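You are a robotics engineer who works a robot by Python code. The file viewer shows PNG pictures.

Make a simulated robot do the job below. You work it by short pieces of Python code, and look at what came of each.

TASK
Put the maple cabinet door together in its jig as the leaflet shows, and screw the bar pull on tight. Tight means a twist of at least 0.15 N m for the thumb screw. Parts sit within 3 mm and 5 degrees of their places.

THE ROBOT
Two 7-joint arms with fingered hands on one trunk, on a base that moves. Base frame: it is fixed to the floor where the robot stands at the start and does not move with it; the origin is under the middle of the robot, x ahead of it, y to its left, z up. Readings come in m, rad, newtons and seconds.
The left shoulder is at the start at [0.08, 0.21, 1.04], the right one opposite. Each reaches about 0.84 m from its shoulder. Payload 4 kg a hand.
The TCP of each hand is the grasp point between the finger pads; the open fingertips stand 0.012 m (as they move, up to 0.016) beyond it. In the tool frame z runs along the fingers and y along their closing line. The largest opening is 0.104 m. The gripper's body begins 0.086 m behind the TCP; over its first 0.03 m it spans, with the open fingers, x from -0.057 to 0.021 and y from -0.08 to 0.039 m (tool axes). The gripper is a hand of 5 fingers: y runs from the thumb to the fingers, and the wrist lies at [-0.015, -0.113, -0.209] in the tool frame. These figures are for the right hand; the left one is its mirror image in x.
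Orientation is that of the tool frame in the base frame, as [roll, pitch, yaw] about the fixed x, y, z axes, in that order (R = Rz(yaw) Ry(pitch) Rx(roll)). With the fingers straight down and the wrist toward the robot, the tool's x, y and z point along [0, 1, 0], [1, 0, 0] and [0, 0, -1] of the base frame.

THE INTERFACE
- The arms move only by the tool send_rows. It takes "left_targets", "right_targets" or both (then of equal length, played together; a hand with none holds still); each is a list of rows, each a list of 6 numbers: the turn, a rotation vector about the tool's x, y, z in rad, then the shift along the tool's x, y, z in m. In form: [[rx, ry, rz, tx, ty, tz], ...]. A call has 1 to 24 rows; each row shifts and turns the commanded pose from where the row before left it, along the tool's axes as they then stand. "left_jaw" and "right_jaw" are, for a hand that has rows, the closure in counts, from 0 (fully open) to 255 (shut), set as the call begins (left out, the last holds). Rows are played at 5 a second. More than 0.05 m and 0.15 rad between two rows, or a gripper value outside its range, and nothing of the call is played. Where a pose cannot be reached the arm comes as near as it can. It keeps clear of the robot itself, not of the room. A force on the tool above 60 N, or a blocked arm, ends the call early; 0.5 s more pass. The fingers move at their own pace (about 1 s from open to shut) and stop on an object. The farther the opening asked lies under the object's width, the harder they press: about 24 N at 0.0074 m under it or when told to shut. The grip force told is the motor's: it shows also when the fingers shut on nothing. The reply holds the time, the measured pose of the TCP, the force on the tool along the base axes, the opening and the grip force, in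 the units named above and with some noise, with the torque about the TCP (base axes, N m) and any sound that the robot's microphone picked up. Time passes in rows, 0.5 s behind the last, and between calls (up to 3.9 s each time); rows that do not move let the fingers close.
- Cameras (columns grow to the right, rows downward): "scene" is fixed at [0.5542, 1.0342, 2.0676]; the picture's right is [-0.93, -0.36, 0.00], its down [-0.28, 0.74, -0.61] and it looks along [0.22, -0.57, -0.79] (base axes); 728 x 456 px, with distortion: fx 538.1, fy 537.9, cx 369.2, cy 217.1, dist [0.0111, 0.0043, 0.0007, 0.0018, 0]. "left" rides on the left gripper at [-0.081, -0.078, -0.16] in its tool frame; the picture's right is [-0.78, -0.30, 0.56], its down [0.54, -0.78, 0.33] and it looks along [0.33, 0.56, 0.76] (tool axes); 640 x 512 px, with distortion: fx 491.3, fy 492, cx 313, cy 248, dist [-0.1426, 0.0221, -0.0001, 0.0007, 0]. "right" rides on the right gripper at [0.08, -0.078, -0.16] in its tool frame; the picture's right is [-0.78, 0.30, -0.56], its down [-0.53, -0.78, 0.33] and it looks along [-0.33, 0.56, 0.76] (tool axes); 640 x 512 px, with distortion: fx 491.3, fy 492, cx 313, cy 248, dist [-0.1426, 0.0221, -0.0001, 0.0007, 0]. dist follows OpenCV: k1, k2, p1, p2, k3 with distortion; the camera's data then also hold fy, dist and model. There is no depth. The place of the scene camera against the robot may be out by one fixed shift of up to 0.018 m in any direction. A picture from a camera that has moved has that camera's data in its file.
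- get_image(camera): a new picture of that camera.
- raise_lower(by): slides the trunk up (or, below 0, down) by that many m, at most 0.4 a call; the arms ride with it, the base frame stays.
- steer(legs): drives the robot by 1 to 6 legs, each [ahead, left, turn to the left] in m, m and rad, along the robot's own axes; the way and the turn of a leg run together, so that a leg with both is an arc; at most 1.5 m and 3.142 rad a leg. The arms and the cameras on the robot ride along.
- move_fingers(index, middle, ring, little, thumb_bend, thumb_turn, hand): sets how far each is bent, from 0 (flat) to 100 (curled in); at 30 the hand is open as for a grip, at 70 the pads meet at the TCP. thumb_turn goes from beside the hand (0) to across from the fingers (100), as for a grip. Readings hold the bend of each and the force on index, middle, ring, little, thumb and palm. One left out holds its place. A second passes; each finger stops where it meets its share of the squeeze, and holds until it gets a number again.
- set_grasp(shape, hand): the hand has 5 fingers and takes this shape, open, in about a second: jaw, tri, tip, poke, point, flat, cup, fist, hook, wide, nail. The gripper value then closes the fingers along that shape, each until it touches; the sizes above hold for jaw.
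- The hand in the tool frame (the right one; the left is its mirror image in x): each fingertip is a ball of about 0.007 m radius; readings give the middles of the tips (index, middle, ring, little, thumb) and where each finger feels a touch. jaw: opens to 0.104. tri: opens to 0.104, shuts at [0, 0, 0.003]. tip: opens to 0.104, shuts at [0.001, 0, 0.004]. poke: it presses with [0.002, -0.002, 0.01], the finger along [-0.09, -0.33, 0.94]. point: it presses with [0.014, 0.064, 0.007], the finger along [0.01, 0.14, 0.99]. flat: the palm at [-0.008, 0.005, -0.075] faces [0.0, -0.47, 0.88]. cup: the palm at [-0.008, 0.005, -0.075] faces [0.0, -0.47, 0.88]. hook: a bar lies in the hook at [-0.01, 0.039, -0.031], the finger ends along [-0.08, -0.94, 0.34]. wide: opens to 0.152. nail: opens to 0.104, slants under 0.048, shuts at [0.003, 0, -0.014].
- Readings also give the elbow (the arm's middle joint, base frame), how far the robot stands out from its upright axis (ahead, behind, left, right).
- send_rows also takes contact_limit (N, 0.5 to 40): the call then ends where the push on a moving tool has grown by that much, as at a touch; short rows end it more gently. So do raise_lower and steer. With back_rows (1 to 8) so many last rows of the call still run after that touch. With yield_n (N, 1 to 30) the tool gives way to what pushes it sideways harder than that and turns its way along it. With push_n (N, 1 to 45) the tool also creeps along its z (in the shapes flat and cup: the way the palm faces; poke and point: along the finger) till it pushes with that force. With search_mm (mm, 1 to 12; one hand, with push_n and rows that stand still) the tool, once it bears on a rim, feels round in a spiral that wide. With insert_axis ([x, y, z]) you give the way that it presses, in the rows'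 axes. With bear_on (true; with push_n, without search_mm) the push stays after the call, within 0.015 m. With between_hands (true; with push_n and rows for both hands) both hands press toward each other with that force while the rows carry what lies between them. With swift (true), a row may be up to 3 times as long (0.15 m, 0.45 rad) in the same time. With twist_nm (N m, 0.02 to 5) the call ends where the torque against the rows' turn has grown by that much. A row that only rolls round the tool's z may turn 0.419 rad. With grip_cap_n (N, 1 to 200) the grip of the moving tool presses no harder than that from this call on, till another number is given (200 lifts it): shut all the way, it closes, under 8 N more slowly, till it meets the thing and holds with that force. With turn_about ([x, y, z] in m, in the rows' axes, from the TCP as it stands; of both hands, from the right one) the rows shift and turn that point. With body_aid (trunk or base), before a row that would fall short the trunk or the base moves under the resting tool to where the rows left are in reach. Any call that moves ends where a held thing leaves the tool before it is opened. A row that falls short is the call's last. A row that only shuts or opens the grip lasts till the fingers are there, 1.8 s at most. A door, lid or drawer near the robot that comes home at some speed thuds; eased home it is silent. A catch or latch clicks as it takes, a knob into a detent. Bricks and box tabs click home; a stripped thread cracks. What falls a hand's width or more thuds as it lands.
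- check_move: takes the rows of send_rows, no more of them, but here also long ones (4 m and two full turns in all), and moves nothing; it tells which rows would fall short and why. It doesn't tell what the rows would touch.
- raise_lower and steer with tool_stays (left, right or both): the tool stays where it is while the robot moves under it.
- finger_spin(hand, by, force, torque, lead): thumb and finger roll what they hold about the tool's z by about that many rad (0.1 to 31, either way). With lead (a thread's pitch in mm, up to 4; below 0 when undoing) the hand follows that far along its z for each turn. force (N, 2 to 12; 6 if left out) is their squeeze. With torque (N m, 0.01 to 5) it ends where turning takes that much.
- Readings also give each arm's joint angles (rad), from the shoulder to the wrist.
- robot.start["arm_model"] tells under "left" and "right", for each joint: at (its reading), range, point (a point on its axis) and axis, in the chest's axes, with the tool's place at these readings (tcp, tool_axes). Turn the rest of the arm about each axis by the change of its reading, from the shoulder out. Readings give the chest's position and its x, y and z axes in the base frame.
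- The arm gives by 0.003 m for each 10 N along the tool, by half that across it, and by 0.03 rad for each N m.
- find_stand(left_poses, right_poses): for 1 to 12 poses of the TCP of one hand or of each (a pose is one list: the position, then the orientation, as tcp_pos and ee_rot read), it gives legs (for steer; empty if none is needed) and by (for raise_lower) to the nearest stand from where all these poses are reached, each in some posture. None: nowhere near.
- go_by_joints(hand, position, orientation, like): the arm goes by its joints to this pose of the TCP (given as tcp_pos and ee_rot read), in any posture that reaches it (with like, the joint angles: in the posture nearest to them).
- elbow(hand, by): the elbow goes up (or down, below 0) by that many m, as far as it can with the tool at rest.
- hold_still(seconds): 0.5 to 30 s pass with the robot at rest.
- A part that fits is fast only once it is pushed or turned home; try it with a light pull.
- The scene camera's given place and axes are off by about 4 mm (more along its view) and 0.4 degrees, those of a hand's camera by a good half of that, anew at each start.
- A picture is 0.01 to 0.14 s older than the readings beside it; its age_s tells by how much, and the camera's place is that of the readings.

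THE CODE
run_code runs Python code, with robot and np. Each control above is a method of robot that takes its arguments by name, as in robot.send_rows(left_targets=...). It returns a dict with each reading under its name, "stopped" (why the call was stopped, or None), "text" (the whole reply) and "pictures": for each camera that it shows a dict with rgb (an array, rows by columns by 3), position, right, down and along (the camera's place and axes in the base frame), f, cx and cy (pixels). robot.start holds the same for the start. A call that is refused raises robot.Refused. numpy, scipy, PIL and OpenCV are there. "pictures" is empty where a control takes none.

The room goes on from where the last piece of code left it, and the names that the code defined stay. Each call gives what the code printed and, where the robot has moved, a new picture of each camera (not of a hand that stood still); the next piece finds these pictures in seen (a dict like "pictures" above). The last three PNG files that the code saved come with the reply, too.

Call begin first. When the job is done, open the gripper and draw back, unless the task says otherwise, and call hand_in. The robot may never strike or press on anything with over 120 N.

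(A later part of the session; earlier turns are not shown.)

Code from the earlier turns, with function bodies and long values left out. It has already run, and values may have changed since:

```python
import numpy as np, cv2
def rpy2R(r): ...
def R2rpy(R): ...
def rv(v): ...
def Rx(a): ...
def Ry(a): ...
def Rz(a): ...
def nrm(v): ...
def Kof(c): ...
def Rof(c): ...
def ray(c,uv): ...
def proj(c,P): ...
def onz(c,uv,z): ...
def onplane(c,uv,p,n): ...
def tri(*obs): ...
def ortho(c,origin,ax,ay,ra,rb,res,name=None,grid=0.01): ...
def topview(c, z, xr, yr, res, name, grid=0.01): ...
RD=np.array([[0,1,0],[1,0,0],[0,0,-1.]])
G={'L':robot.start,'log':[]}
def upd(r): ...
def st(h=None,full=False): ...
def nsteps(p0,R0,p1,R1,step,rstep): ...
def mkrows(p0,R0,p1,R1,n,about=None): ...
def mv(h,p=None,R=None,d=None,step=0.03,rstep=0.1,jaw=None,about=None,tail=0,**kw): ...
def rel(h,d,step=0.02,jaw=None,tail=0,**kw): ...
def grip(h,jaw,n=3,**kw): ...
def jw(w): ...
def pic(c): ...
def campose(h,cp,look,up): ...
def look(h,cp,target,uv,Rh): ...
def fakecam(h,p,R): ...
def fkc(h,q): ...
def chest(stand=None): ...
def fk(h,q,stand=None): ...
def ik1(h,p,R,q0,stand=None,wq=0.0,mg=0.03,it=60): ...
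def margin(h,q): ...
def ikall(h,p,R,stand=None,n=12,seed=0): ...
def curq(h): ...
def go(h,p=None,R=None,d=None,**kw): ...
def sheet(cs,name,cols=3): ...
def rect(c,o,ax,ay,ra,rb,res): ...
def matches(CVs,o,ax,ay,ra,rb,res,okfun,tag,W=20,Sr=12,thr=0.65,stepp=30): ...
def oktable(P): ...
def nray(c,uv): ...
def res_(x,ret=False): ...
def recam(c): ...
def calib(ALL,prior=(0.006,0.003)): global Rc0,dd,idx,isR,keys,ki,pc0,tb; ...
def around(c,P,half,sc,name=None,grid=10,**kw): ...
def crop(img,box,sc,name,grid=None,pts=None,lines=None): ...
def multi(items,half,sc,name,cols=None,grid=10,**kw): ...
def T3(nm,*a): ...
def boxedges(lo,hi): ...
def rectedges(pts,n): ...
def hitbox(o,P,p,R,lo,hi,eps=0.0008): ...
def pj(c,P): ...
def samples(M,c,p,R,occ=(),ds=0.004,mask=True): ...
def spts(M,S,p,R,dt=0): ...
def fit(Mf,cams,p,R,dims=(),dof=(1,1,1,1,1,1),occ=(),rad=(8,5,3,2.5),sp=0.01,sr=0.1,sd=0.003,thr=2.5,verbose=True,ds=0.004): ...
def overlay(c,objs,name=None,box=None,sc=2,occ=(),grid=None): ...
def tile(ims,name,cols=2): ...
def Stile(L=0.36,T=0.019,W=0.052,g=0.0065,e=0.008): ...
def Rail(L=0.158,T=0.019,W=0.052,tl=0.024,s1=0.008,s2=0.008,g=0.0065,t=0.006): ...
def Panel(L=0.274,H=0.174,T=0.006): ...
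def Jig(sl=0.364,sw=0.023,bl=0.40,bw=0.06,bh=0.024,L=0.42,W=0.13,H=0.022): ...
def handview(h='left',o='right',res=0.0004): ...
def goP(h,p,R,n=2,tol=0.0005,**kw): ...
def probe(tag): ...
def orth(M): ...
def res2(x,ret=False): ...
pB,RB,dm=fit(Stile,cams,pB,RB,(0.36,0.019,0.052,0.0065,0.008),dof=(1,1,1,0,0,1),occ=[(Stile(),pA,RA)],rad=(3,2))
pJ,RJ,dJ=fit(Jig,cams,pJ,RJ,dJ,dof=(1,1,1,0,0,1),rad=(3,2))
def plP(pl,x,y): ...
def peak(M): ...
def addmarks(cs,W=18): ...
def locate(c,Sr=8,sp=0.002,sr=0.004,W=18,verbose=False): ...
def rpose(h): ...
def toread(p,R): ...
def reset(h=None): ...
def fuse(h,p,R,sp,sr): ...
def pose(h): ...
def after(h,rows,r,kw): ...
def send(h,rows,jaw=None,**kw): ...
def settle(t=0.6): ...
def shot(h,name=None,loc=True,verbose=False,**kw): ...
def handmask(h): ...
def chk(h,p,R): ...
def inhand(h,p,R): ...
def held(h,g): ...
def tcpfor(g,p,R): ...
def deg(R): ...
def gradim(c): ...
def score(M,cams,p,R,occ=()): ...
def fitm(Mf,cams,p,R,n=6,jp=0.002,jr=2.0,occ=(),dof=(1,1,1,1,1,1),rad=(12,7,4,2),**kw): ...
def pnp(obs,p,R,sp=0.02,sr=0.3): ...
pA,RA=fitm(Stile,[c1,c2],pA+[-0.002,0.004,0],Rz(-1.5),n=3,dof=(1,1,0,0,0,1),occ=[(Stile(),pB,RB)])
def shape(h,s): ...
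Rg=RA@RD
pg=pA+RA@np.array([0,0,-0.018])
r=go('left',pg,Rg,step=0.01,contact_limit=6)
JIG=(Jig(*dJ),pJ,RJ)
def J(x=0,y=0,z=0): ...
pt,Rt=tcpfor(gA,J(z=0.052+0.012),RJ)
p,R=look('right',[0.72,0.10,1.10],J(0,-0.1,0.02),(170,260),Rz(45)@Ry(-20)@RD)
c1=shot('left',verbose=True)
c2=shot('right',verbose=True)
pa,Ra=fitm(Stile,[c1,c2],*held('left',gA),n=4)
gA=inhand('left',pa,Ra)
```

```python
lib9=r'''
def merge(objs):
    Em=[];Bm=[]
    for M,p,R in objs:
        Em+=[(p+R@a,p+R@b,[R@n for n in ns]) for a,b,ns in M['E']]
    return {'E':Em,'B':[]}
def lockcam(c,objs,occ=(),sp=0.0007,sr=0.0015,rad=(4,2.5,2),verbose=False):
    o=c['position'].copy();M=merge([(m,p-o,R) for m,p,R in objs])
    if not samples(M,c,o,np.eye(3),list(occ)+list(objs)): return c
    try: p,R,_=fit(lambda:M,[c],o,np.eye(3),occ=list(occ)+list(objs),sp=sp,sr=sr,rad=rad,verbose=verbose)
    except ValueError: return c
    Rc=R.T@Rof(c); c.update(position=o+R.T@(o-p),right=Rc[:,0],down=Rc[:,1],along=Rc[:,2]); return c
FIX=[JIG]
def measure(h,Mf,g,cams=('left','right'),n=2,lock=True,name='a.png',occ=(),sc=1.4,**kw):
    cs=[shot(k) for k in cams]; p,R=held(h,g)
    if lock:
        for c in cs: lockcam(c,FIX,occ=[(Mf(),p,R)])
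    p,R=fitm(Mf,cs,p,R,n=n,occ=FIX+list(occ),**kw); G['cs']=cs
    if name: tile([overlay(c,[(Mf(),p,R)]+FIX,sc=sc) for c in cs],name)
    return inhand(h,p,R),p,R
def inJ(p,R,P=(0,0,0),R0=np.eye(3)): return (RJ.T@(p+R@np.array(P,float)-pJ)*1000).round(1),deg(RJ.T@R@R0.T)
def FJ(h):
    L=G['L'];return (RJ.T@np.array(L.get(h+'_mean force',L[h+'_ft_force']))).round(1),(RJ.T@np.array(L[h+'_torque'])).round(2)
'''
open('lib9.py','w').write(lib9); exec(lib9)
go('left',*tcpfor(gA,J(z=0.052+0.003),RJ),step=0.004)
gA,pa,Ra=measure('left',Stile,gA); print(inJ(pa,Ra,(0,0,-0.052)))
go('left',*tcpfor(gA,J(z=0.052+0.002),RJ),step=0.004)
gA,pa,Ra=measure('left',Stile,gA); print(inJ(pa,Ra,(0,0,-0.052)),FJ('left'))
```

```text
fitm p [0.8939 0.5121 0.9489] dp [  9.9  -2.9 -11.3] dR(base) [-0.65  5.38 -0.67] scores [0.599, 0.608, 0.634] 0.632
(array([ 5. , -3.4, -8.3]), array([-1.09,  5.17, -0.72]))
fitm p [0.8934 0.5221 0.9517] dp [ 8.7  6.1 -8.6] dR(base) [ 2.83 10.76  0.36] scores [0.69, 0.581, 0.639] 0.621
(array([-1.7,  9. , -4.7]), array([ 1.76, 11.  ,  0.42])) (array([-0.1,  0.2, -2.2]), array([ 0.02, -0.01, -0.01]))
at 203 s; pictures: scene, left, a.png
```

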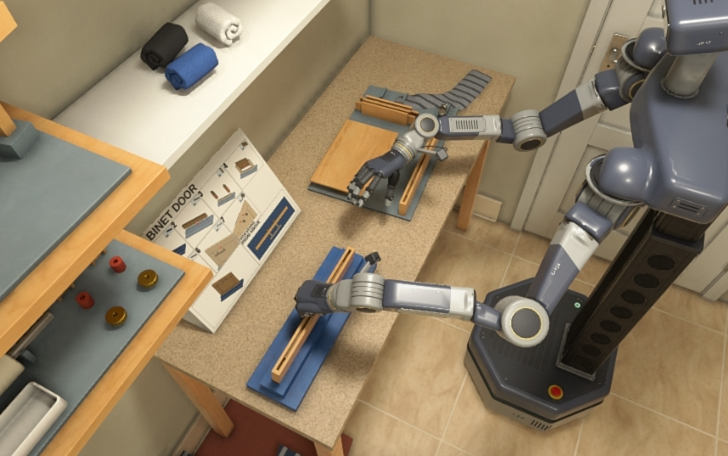

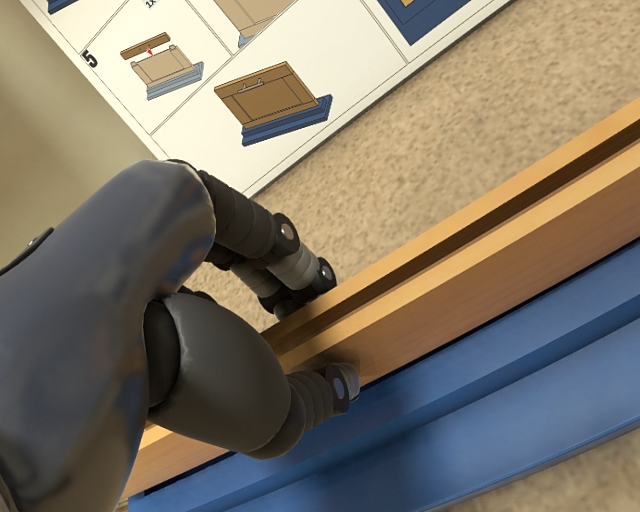

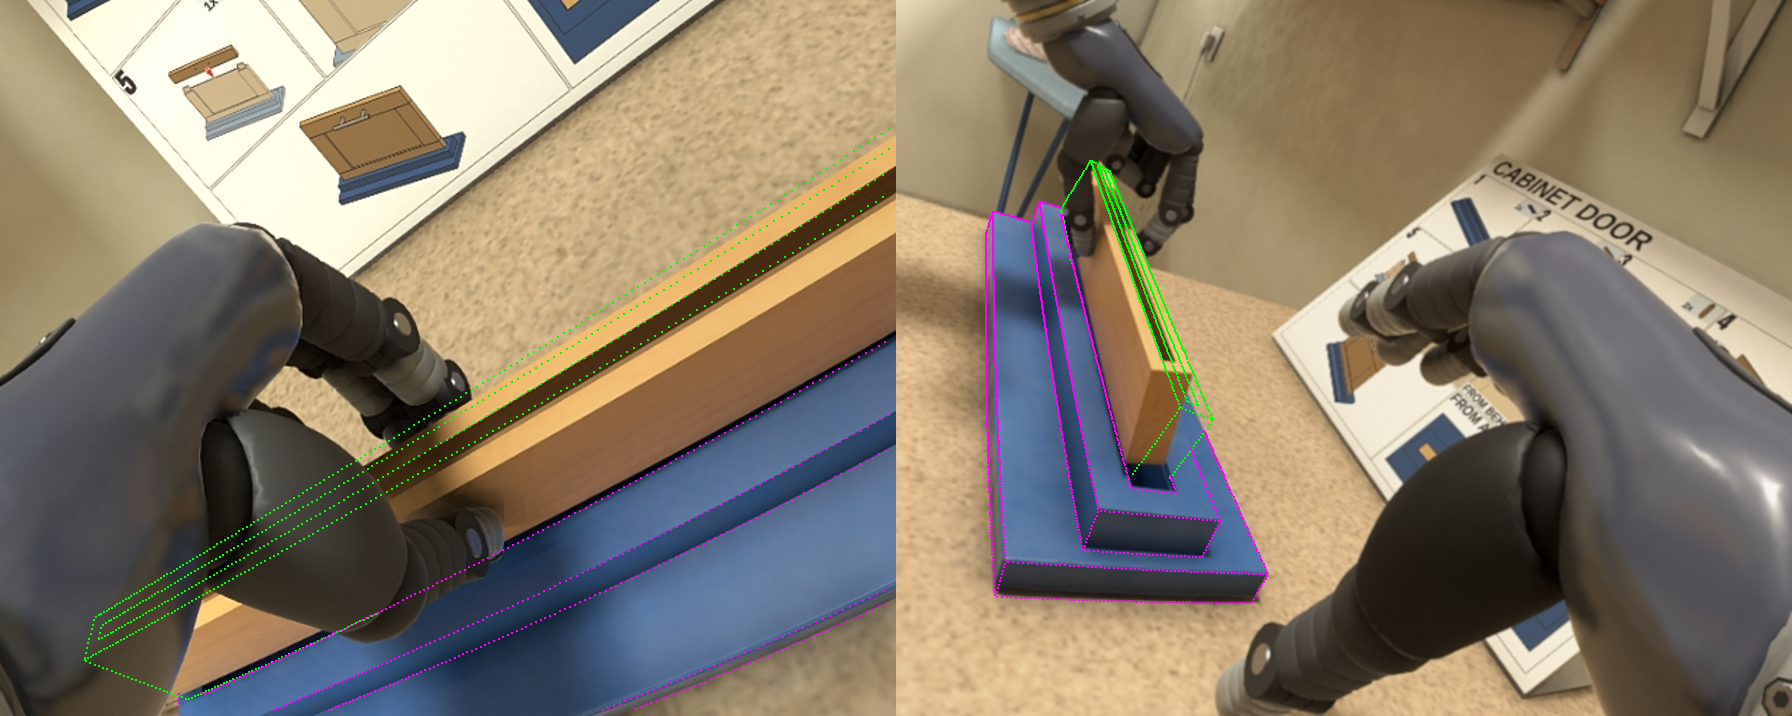

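```python
def fitm(Mf,cams,p,R,n=6,jp=0.0015,jr=1.5,occ=(),dof=(1,1,1,1,1,1),good=0.88,**kw):
    rng=np.random.default_rng(1);best=None;sc=[];rads=[(3,2),(6,4,2),(12,7,4,2)]
    for i in range(n+3):
        z=np.zeros(6) if i<3 else rng.normal(size=6)*np.r_[[jp]*3,[np.radians(jr)]*3]*np.array(dof)
        b=(p,R) if i<3 or i%2 else best[1:]
        try: pp,RR,_=fit(Mf,cams,b[0]+b[1]@z[:3],b[1]@rv(z[3:]),occ=occ,dof=dof,rad=rads[i] if i<3 else rads[(i//2)%2],verbose=False,ds=0.006,**kw)
        except ValueError: continue
        s=score(Mf(),cams,pp,RR,occ);sc.append(round(s,3))
        if best is None or s>best[0]: best=(s,pp,RR)
    pp,RR,_=fit(Mf,cams,best[1],best[2],occ=occ,dof=dof,rad=(2.5,2),verbose=False,**kw); G['score']=score(Mf(),cams,pp,RR,occ)
    print('fitm p',pp,'dp',((pp-p)*1000).round(1),'dR(base)',deg(RR@R.T),'scores',sc,round(G['score'],3))
    return pp,RR
def measure(h,Mf,g,cams=('left','right'),n=2,lock=True,name='a.png',occ=(),sc=1.4,good=0.8,**kw):
    cs=[shot(k) for k in cams]; p,R=held(h,g)
    if lock:
        for c in cs: lockcam(c,FIX,occ=[(Mf(),p,R)])
    p,R=fitm(Mf,cs,p,R,n=n,occ=FIX+list(occ),**kw); G['cs']=cs
    if name: tile([overlay(c,[(Mf(),p,R)]+FIX,sc=sc) for c in cs],name)
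    if G['score']<good: raise RuntimeError('poor fit %.2f'%G['score'])
    return inhand(h,p,R),p,R
gA=(np.array([-0.003,-0.0016,-0.0204]),RD.T@Ry(1.2)@Rz(-0.8))
gA,pa,Ra=measure('left',Stile,gA,n=4); print(gA[0],inJ(pa,Ra,(0,0,-0.052)),FJ('left'))
```

```text
fitm p [0.8732 0.5211 0.9711] dp [-0.6  2.3  0.5] dR(base) [ 0.06 -0.55 -0.99] scores [0.855, 0.924, 0.925, 0.762, 0.924, 0.907, 0.892] 0.923
[-0.0007 -0.0023 -0.0209] (array([-5.8,  5.7, 14.1]), array([ 1.32, -6.66, -0.18])) (array([-0.1,  0.2, -2.2]), array([ 0.02, -0.01, -0.01]))
at 203 s; pictures: a.png
```

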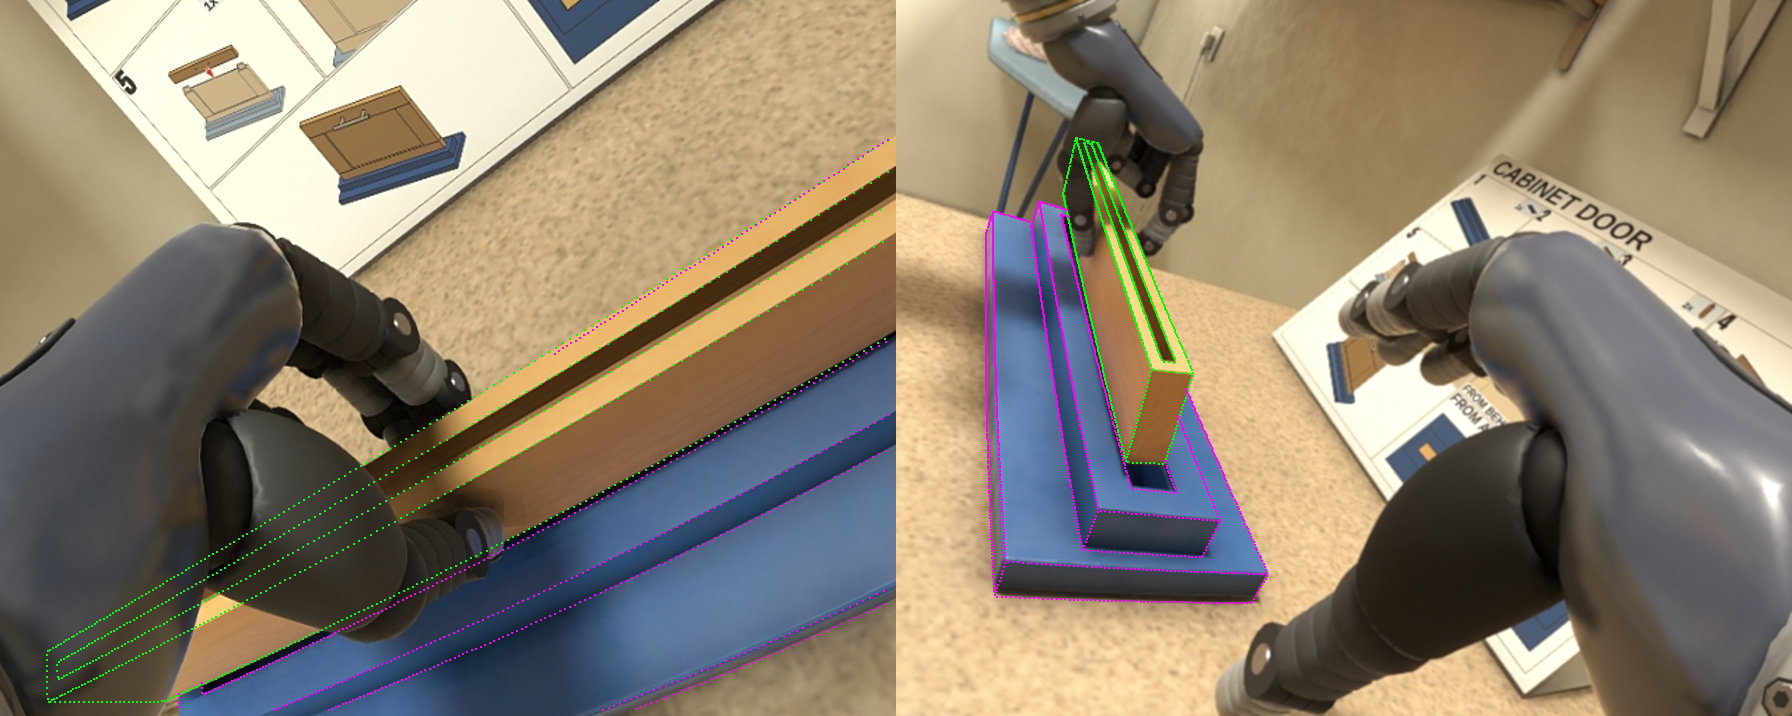

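```python
go('left',*tcpfor(gA,J(z=0.052+0.008),RJ),step=0.004,rstep=0.03)
gA,pa,Ra=measure('left',Stile,gA); print(gA[0],inJ(pa,Ra,(0,0,-0.052)))
go('left',*tcpfor(gA,J(z=0.052+0.003),RJ),step=0.004,rstep=0.03)
gA,pa,Ra=measure('left',Stile,gA); print(gA[0],inJ(pa,Ra,(0,0,-0.052)),FJ('left'))
```

```text
fitm p [0.8835 0.5128 0.9636] dp [-1.  -3.1 -0.7] dR(base) [ 0.41 -0.68  1.17] scores [0.903, 0.924, 0.924, 0.733, 0.923] 0.924
[-0.0039 -0.0031 -0.0202] (array([-0.1, -2.4,  6.2]), array([ 0.39, -0.66,  1.1 ]))
fitm p [0.883  0.5152 0.9611] dp [-0.8 -0.4  0.9] dR(base) [ 0.54 -0.02 -0.54] scores [0.928, 0.927, 0.928, 0.729, 0.927] 0.928
[-0.0044 -0.0039 -0.0211] (array([-1.5,  0.1,  3.7]), array([ 0.54, -0.01, -0.5 ])) (array([-0.2,  0.3, -2.1]), array([-0.03, -0.  ,  0.01]))
at 207 s; pictures: scene, left, a.png
```

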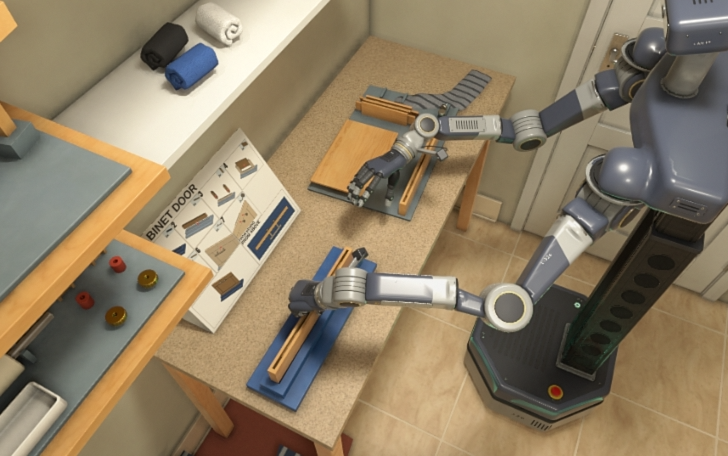

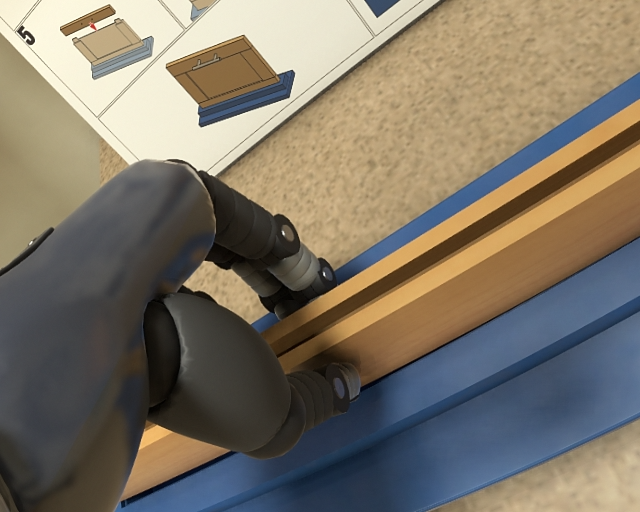

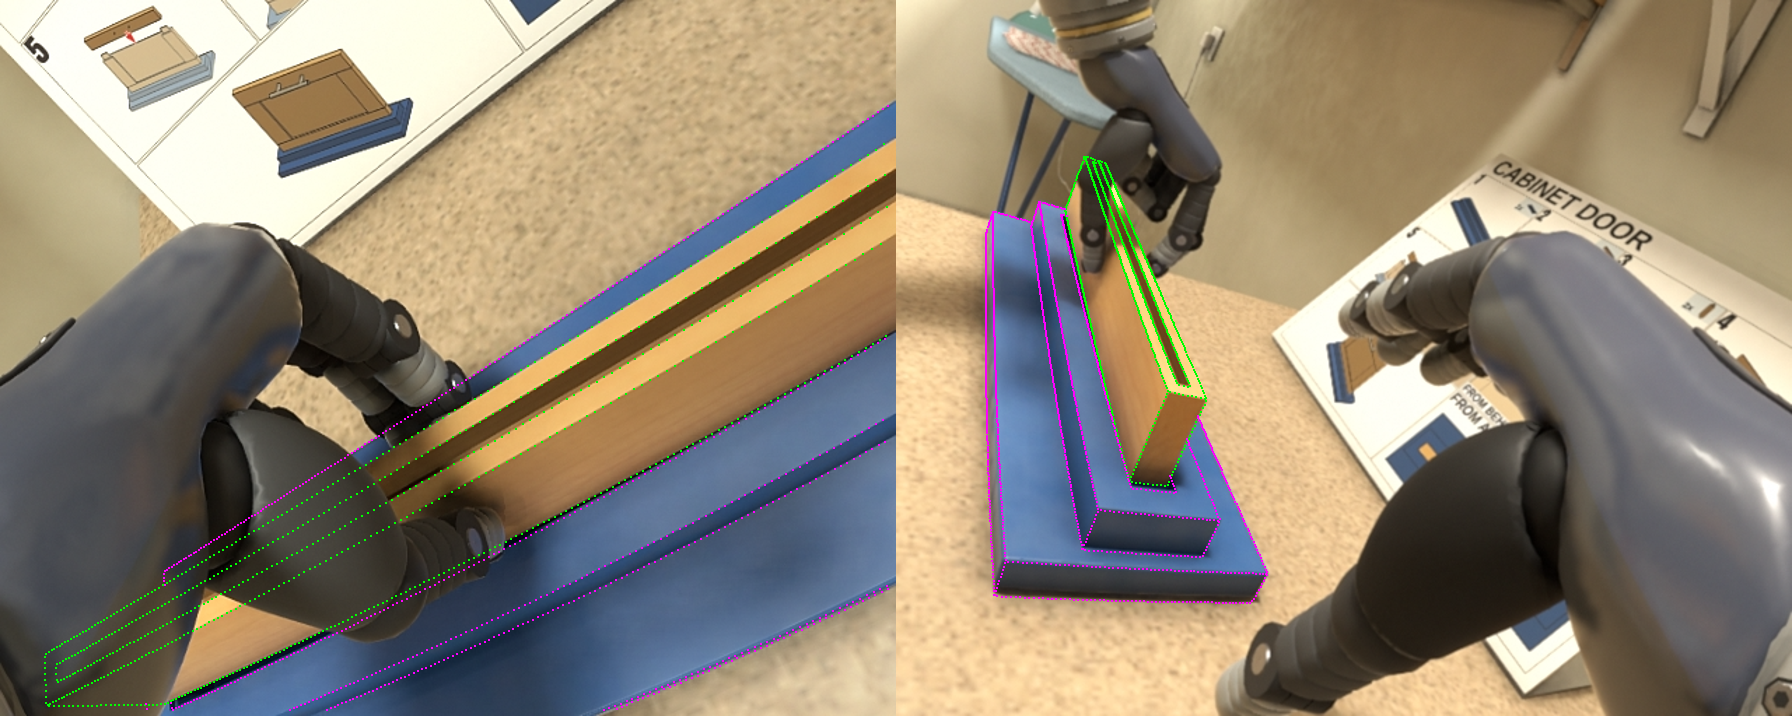

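```python
go('left',*tcpfor(gA,J(z=0.052+0.0015),RJ@Rx(0.2)),step=0.002,rstep=0.01)
gA,pa,Ra=measure('left',Stile,gA); print(gA[0],inJ(pa,Ra,(0,0,-0.052)),FJ('left'))
e,er=inJ(pa,Ra,(0,0,-0.052))
if abs(e[0])>0.5 or abs(e[1])>0.5 or abs(er[2])>0.25:
    go('left',*tcpfor(gA,J(z=0.052+0.001),RJ@Rx(0.2)),step=0.002,rstep=0.01)
r=rel('left',[0,0,-0.012],step=0.001,contact_limit=3.5); settle()
gA,pa,Ra=measure('left',Stile,gA); print(gA[0],inJ(pa,Ra,(0,0,-0.052)),FJ('left'))
```

```text
fitm p [0.885  0.5136 0.9586] dp [ 0.4 -1.2 -0.3] dR(base) [ 0.31  0.28 -0.39] scores [0.933, 0.933, 0.932, 0.69, 0.933] 0.933
[-0.0055 -0.0034 -0.0208] (array([ 0.5, -1.4,  1.2]), array([ 0.42,  0.23, -0.55])) (array([-0.7, -0.2, -2.3]), array([0.01, 0.01, 0.05]))
  >> stopped in row 11 (left hand): the force on the tool changed by as much as was asked; the commanded pose now lies on the row's line, as far along as the tool got | stopped in row 11 (left hand): the force on the tool changed by as much as was asked; the commanded pose now lies on the row's line, as far along as the tool got
fitm p [0.8852 0.5109 0.9501] dp [ 0.3 -4.5  0.1] dR(base) [ 2.88  4.61 -0.7 ] scores [0.628, 0.909, 0.903, 0.531, 0.902] 0.908
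[-0.01   -0.0028 -0.0208] (array([-3.3, -2.3, -7.1]), array([ 2.39,  4.96, -0.61])) (array([-2.1,  0.2, -1.1]), array([0.05, 0.03, 0.01]))
at 213 s; pictures: scene, left, a.png
```

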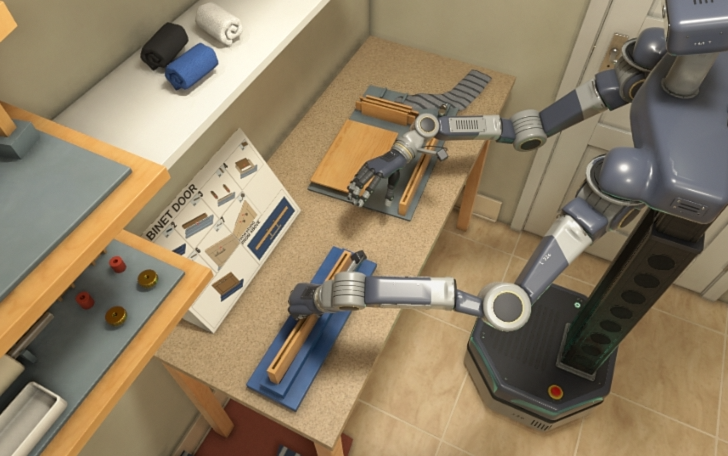

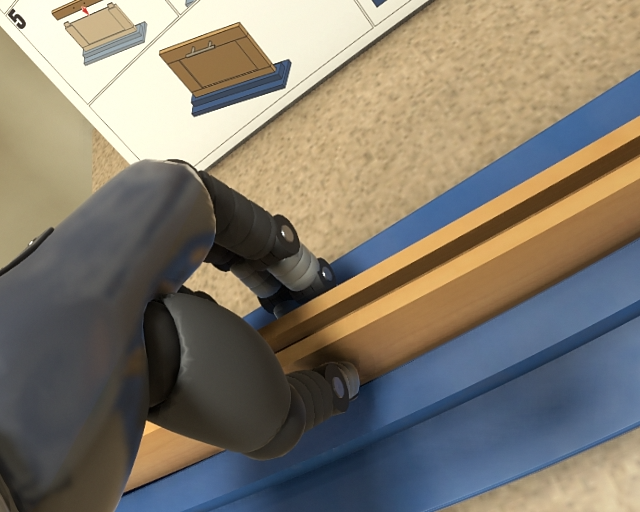

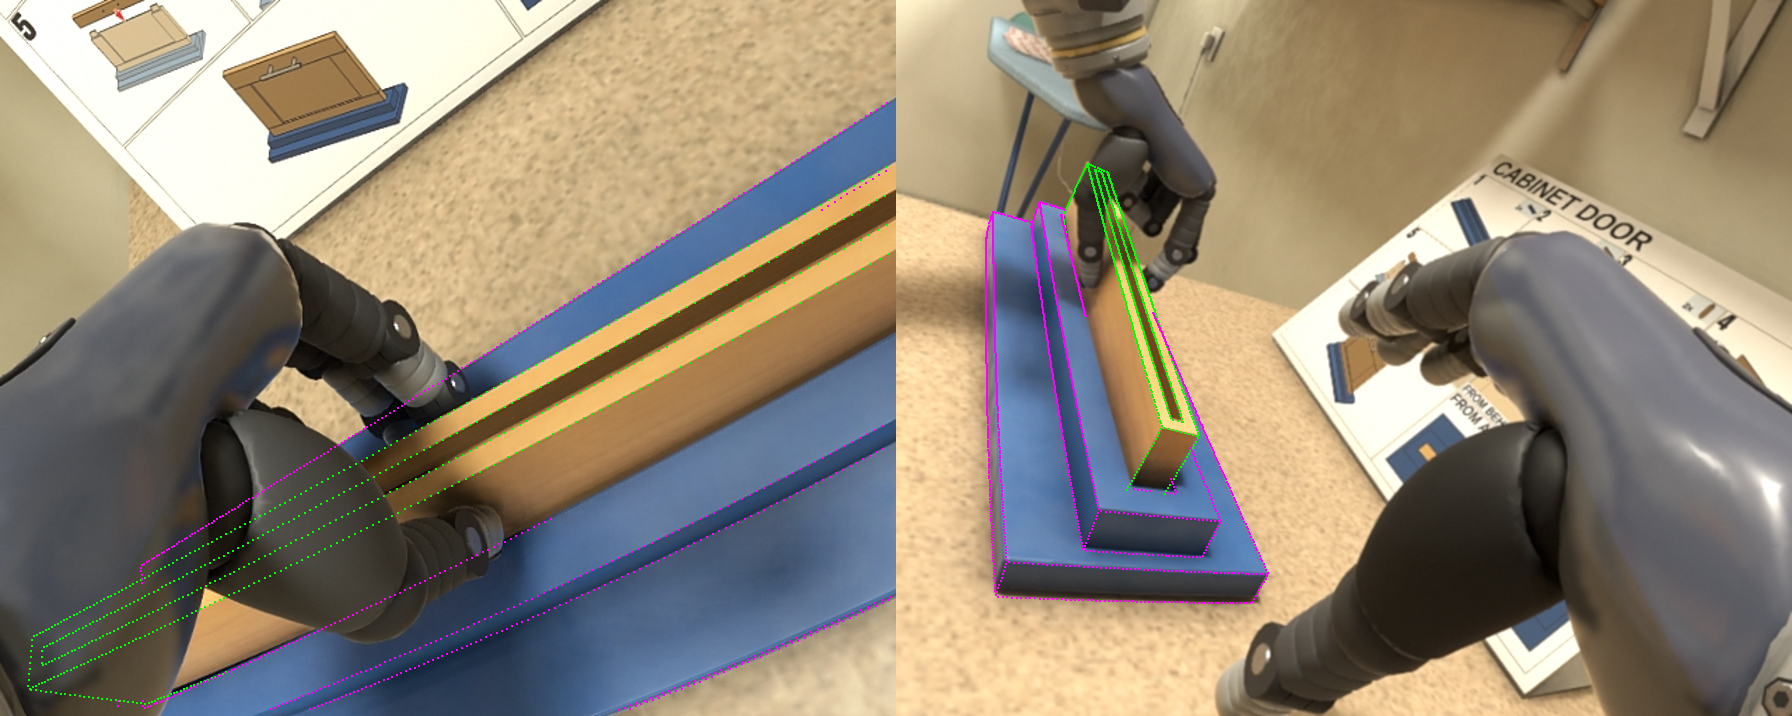

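```python
p,R=pose('left'); go('left',p+RJ@np.array([-0.0015,0,0]),Rz(1.2)@R,step=0.001,rstep=0.007); print(FJ('left'))
r=rel('left',[0,0,-0.005],step=0.001,contact_limit=3.5); settle(); print(FJ('left'))
cs=[shot('left'),shot('right')]
p,R=fitm(Stile,cs,J(0,0,0.04),RJ@Rx(2),n=4,dof=(0,1,1,1,0,1),occ=FIX); print(inJ(p,R,(0,0,-0.052)))
tile([overlay(c,[(Stile(),p,R)]+FIX,sc=1.4) for c in cs],'a.png')
```

```text
(array([-0. ,  0.2, -1.7]), array([ 0.07,  0.01, -0.03]))
  >> stopped in row 5 (left hand): the force on the tool changed by as much as was asked; the commanded pose now lies on the row's line, as far along as the tool got | stopped in row 5 (left hand): the force on the tool changed by as much as was asked; the commanded pose now lies on the row's line, as far along as the tool got
(array([ 0.1, -1. , -0.4]), array([ 0.04, -0.03, -0.07]))
fitm p [0.8846 0.5166 0.9472] dp [0.1 1.1 1.8] dR(base) [ 1.97 -0.2   0.27] scores [0.892, 0.891, 0.892, 0.688, 0.893, 0.89, 0.892] 0.892
(array([  0. ,   4.8, -10. ]), array([ 3.98, -0.  ,  0.27]))
at 217 s; pictures: scene, a.png
```

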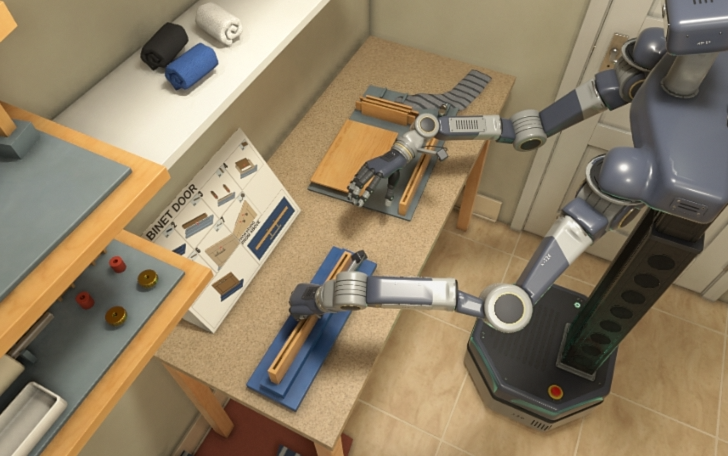

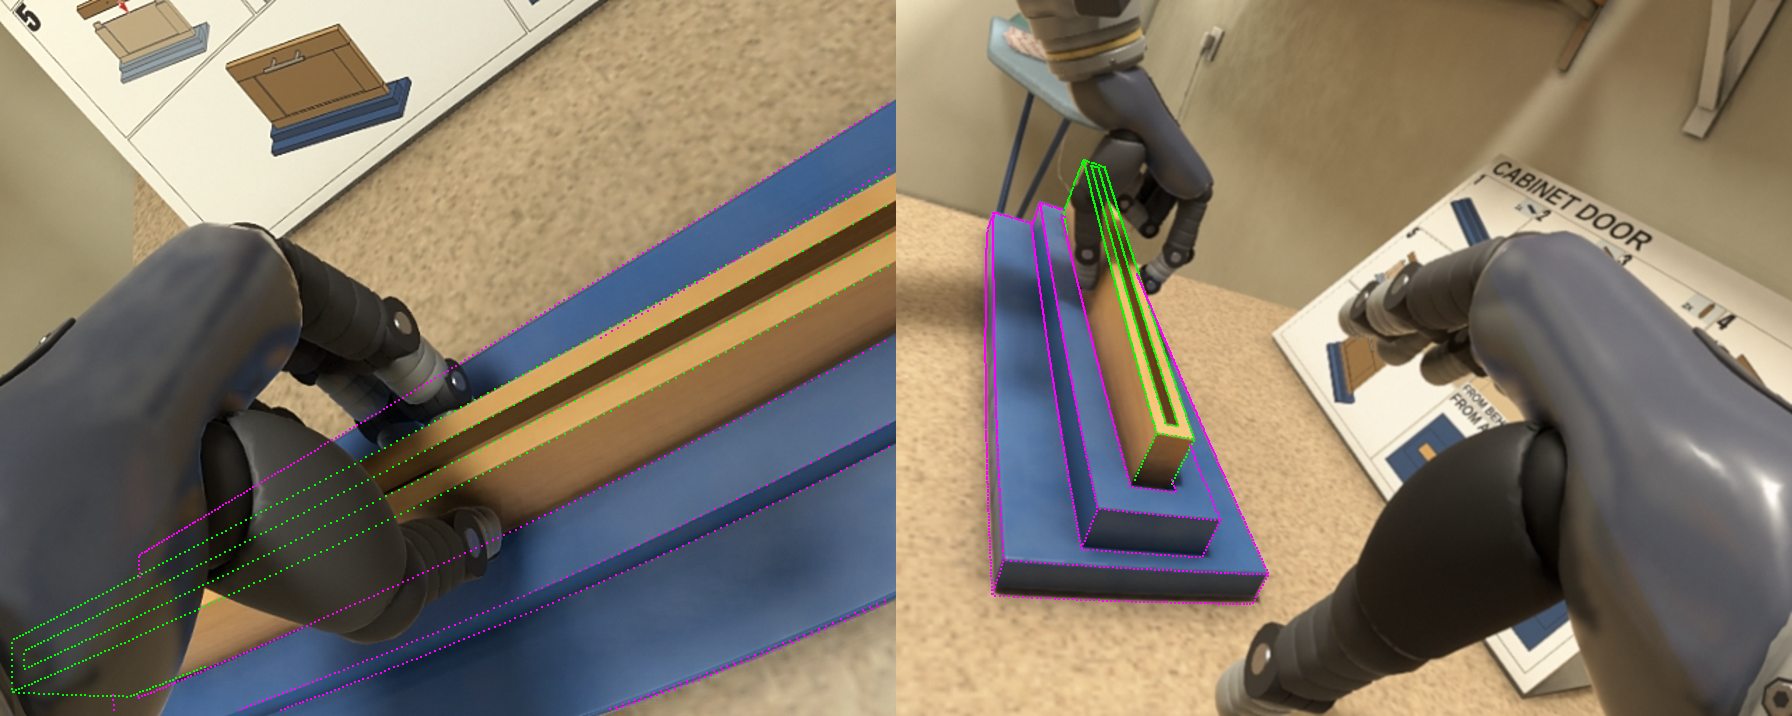

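```python
gA=inhand('left',p,R)
go('left',*tcpfor(gA,J(0,-0.0005,0.052-0.001),RJ@Rx(0.8)),step=0.001,rstep=0.007); print(FJ('left'))
def meas2(h,Mf,g,dof=(1,1,1,1,1,1),Rfix=None,cams=('left','right'),n=4,occ=(),sc=1.4):
    cs=[shot(k) for k in cams]; p,R=held(h,g)
    for c in cs: lockcam(c,FIX,occ=[(Mf(),p,R)])
    p,R=fitm(Mf,cs,p,R,n=n,dof=dof,occ=FIX+list(occ)); G['cs']=cs
    tile([overlay(c,[(Mf(),p,R)]+FIX,sc=sc) for c in cs],'a.png'); return inhand(h,p,R),p,R
g,p,R=meas2('left',Stile,gA,dof=(1,1,1,1,0,1)); print(inJ(p,R,(0,0,-0.052)),inJ(p,R,(0,0.18,-0.052))[0],inJ(p,R,(0,-0.18,-0.052))[0])
```

```text
(array([ 0.9, -0. , -1.7]), array([ 0.03, -0.05, -0.03]))
fitm p [0.8845 0.5159 0.9558] dp [0.4 0.  0. ] dR(base) [-0.7   0.07 -0.1 ] scores [0.911, 0.91, 0.91, 0.91, 0.91, 0.44, 0.911] 0.91
(array([-0. ,  0.6, -1.6]), array([ 0.17, -0.01, -0.03])) [  0.1 180.6  -1.1] [  -0.1 -179.4   -2.2]
at 219 s; pictures: scene, left, a.png
```

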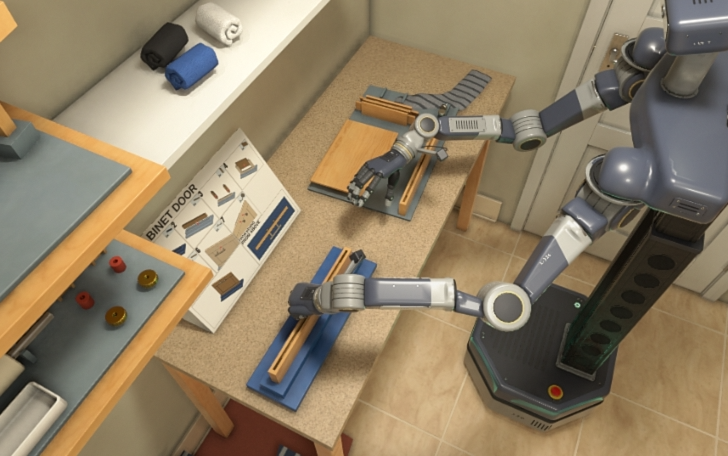

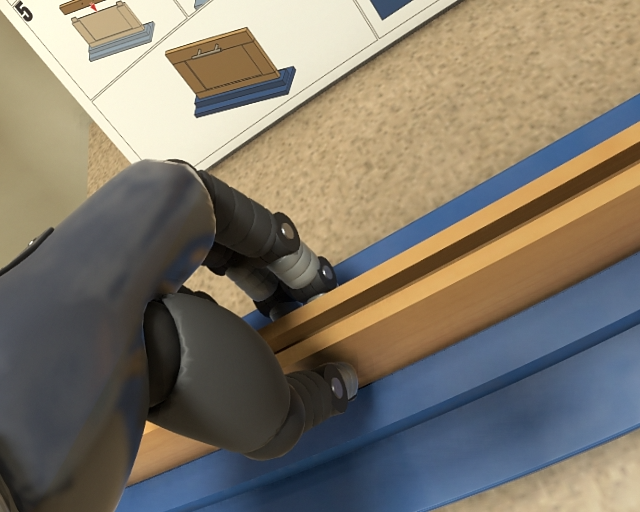

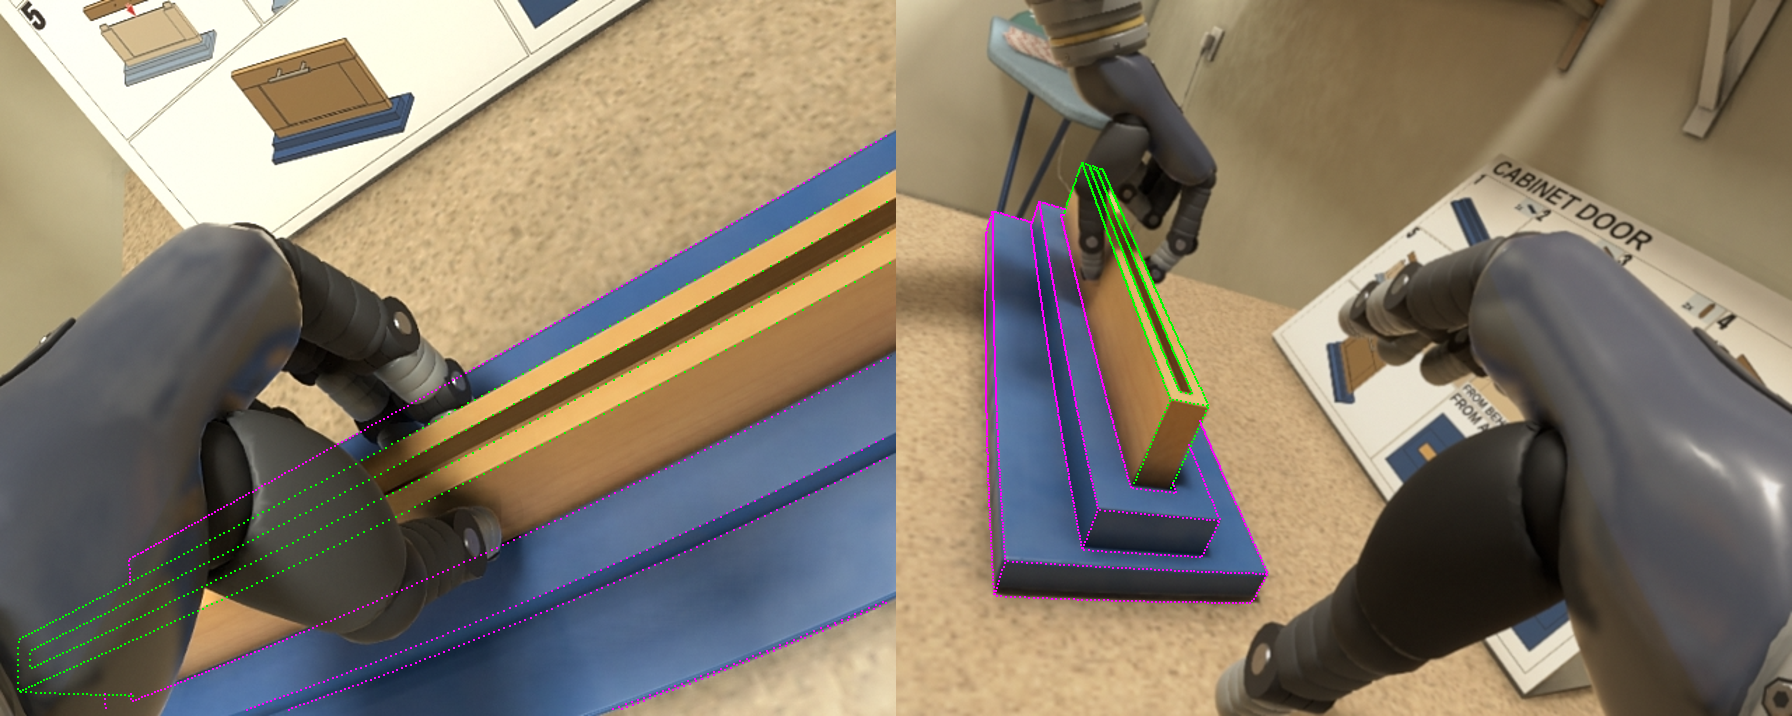

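```python
gA=g
def relJ(h,d,**kw): return rel(h,RJ@np.array(d,float),**kw)
relJ('left',[0,-0.001,0]); settle(); print(FJ('left'))
for i in range(3):
    r=relJ('left',[0,0,-0.002],step=0.001); settle(); print(FJ('left'))
g,p,R=meas2('left',Stile,gA,dof=(1,1,1,1,0,1)); print(inJ(p,R,(0,0,-0.052)),inJ(p,R,(0,0.18,-0.052))[0],inJ(p,R,(0,-0.18,-0.052))[0])
```

```text
(array([ 1.5,  0.2, -1.9]), array([ 0.01, -0.05, -0.08]))
(array([ 1.7, -0.1, -2. ]), array([ 0.02, -0.06, -0.06]))
(array([ 0.6, -0.9, -2. ]), array([ 0.02, -0.02, -0.06]))
(array([ 0.8, -1.5, -2. ]), array([ 0.04, -0.03, -0.04]))
fitm p [0.8833 0.513  0.9507] dp [-0.8 -1.8  0.6] dR(base) [ 0.62 -0.06 -0.11] scores [0.909, 0.909, 0.91, 0.664, 0.909, 0.909, 0.91] 0.909
(array([-1. , -1.9, -6.7]), array([ 0.76,  0.03, -0.1 ])) [ -0.7 178.1  -4.3] [  -1.3 -181.8   -9.1]
at 224 s; pictures: scene, left, a.png
```

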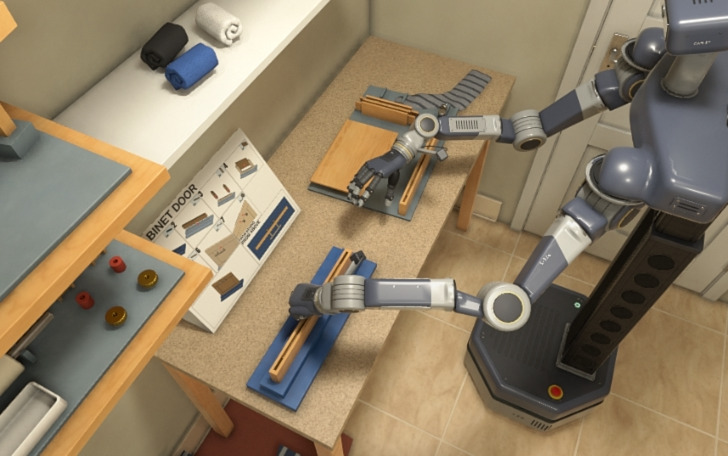

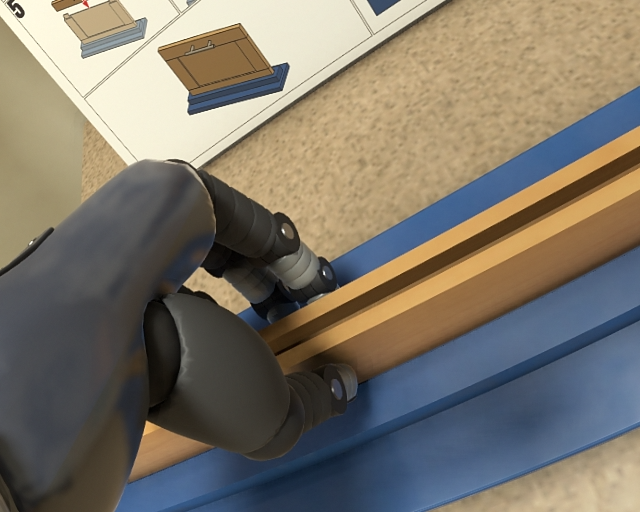

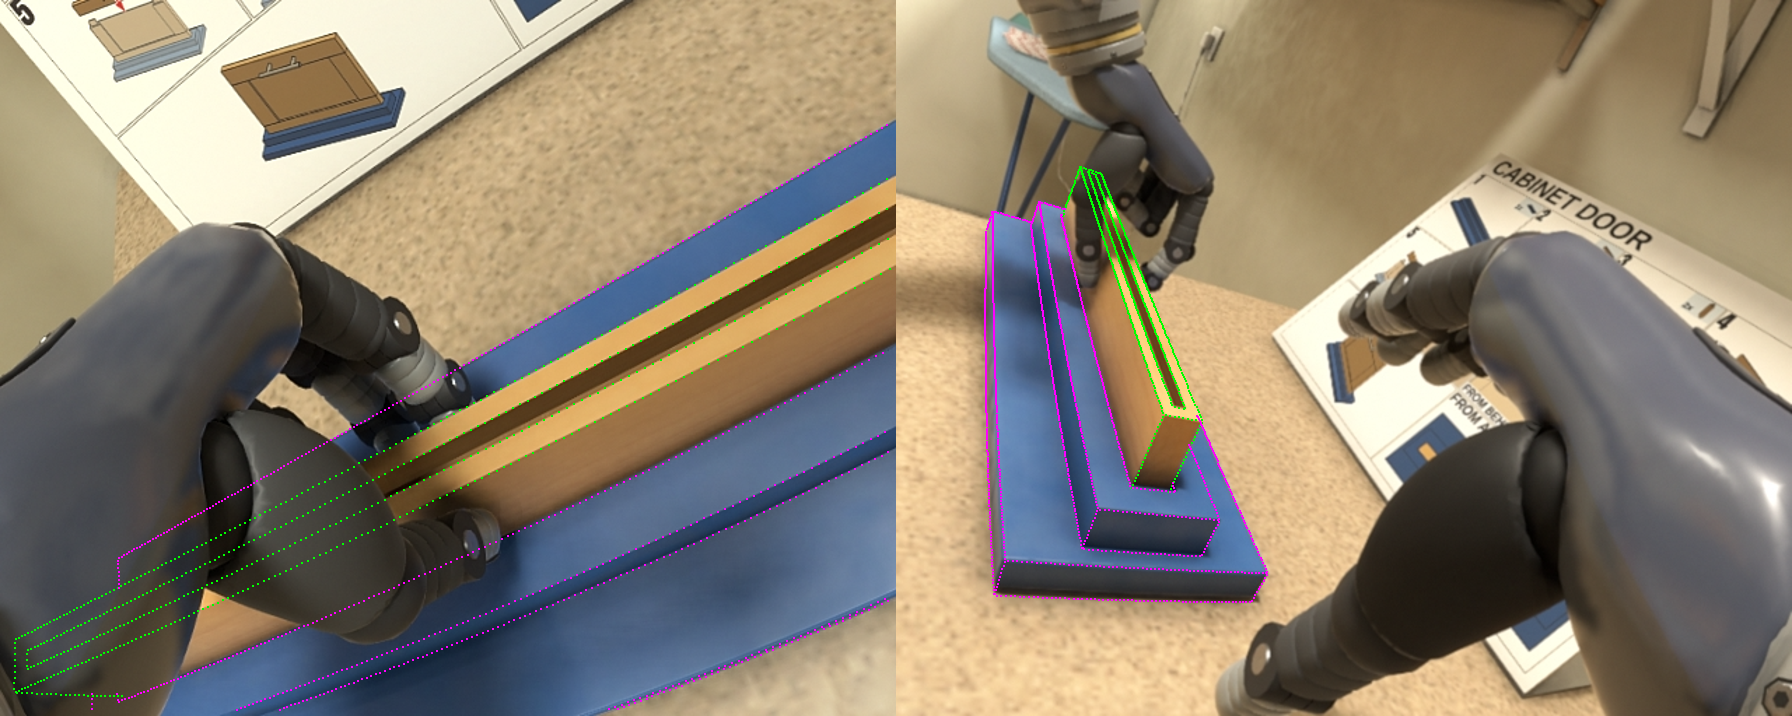

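```python
gA=g
p,R=pose('left'); go('left',p+RJ@np.array([0.0007,0.0003,-0.002]),RJ@Rx(-0.8)@RJ.T@R,step=0.001,rstep=0.005); print(FJ('left'))
for i in range(3):
    r=relJ('left',[0,0,-0.003],step=0.001); settle(); f,t=FJ('left'); print(f,t)
    if f[2]>0 or abs(t[0])>0.1: break
g,p,R=meas2('left',Stile,gA,dof=(1,1,1,1,0,1)); print(inJ(p,R,(0,0,-0.052)),inJ(p,R,(0,0.18,-0.052))[0],inJ(p,R,(0,-0.18,-0.052))[0]); st('left')
```

```text
(array([-0.9, -2. , -1.8]), array([ 0.03,  0.03, -0.06]))
[-0.6 -0.1 -2.3] [ 0.02 -0.02  0.07]
[-0.  -0.7 -2.2] [-0.05  0.03 -0.08]
[-0.3  0.2 -2.2] [0.01 0.02 0.08]
fitm p [0.8835 0.5134 0.9387] dp [-0.5  0.2 -1.1] dR(base) [ 0.23 -0.02 -0.23] scores [0.623, 0.906, 0.907, 0.715, 0.906, 0.906, 0.907] 0.906
(array([ -0.8,  -1.9, -18.7]), array([ 0.25, -0.02, -0.24])) [  0.  178.1 -17.9] [  -1.5 -181.9  -19.5]
left p [0.8874 0.5164 0.919 ] z [-0.001 -0.088 -0.996] y [ 0.999 -0.052  0.003] F [0.3, 0.4, -1.5] T [0.01, 0.02, 0.08] open 0.0094 g 24.1 ff [13.5, 9.9, 0.1, 0.0, 23.9, 0.0]
at 230 s; pictures: scene, left, a.png
```

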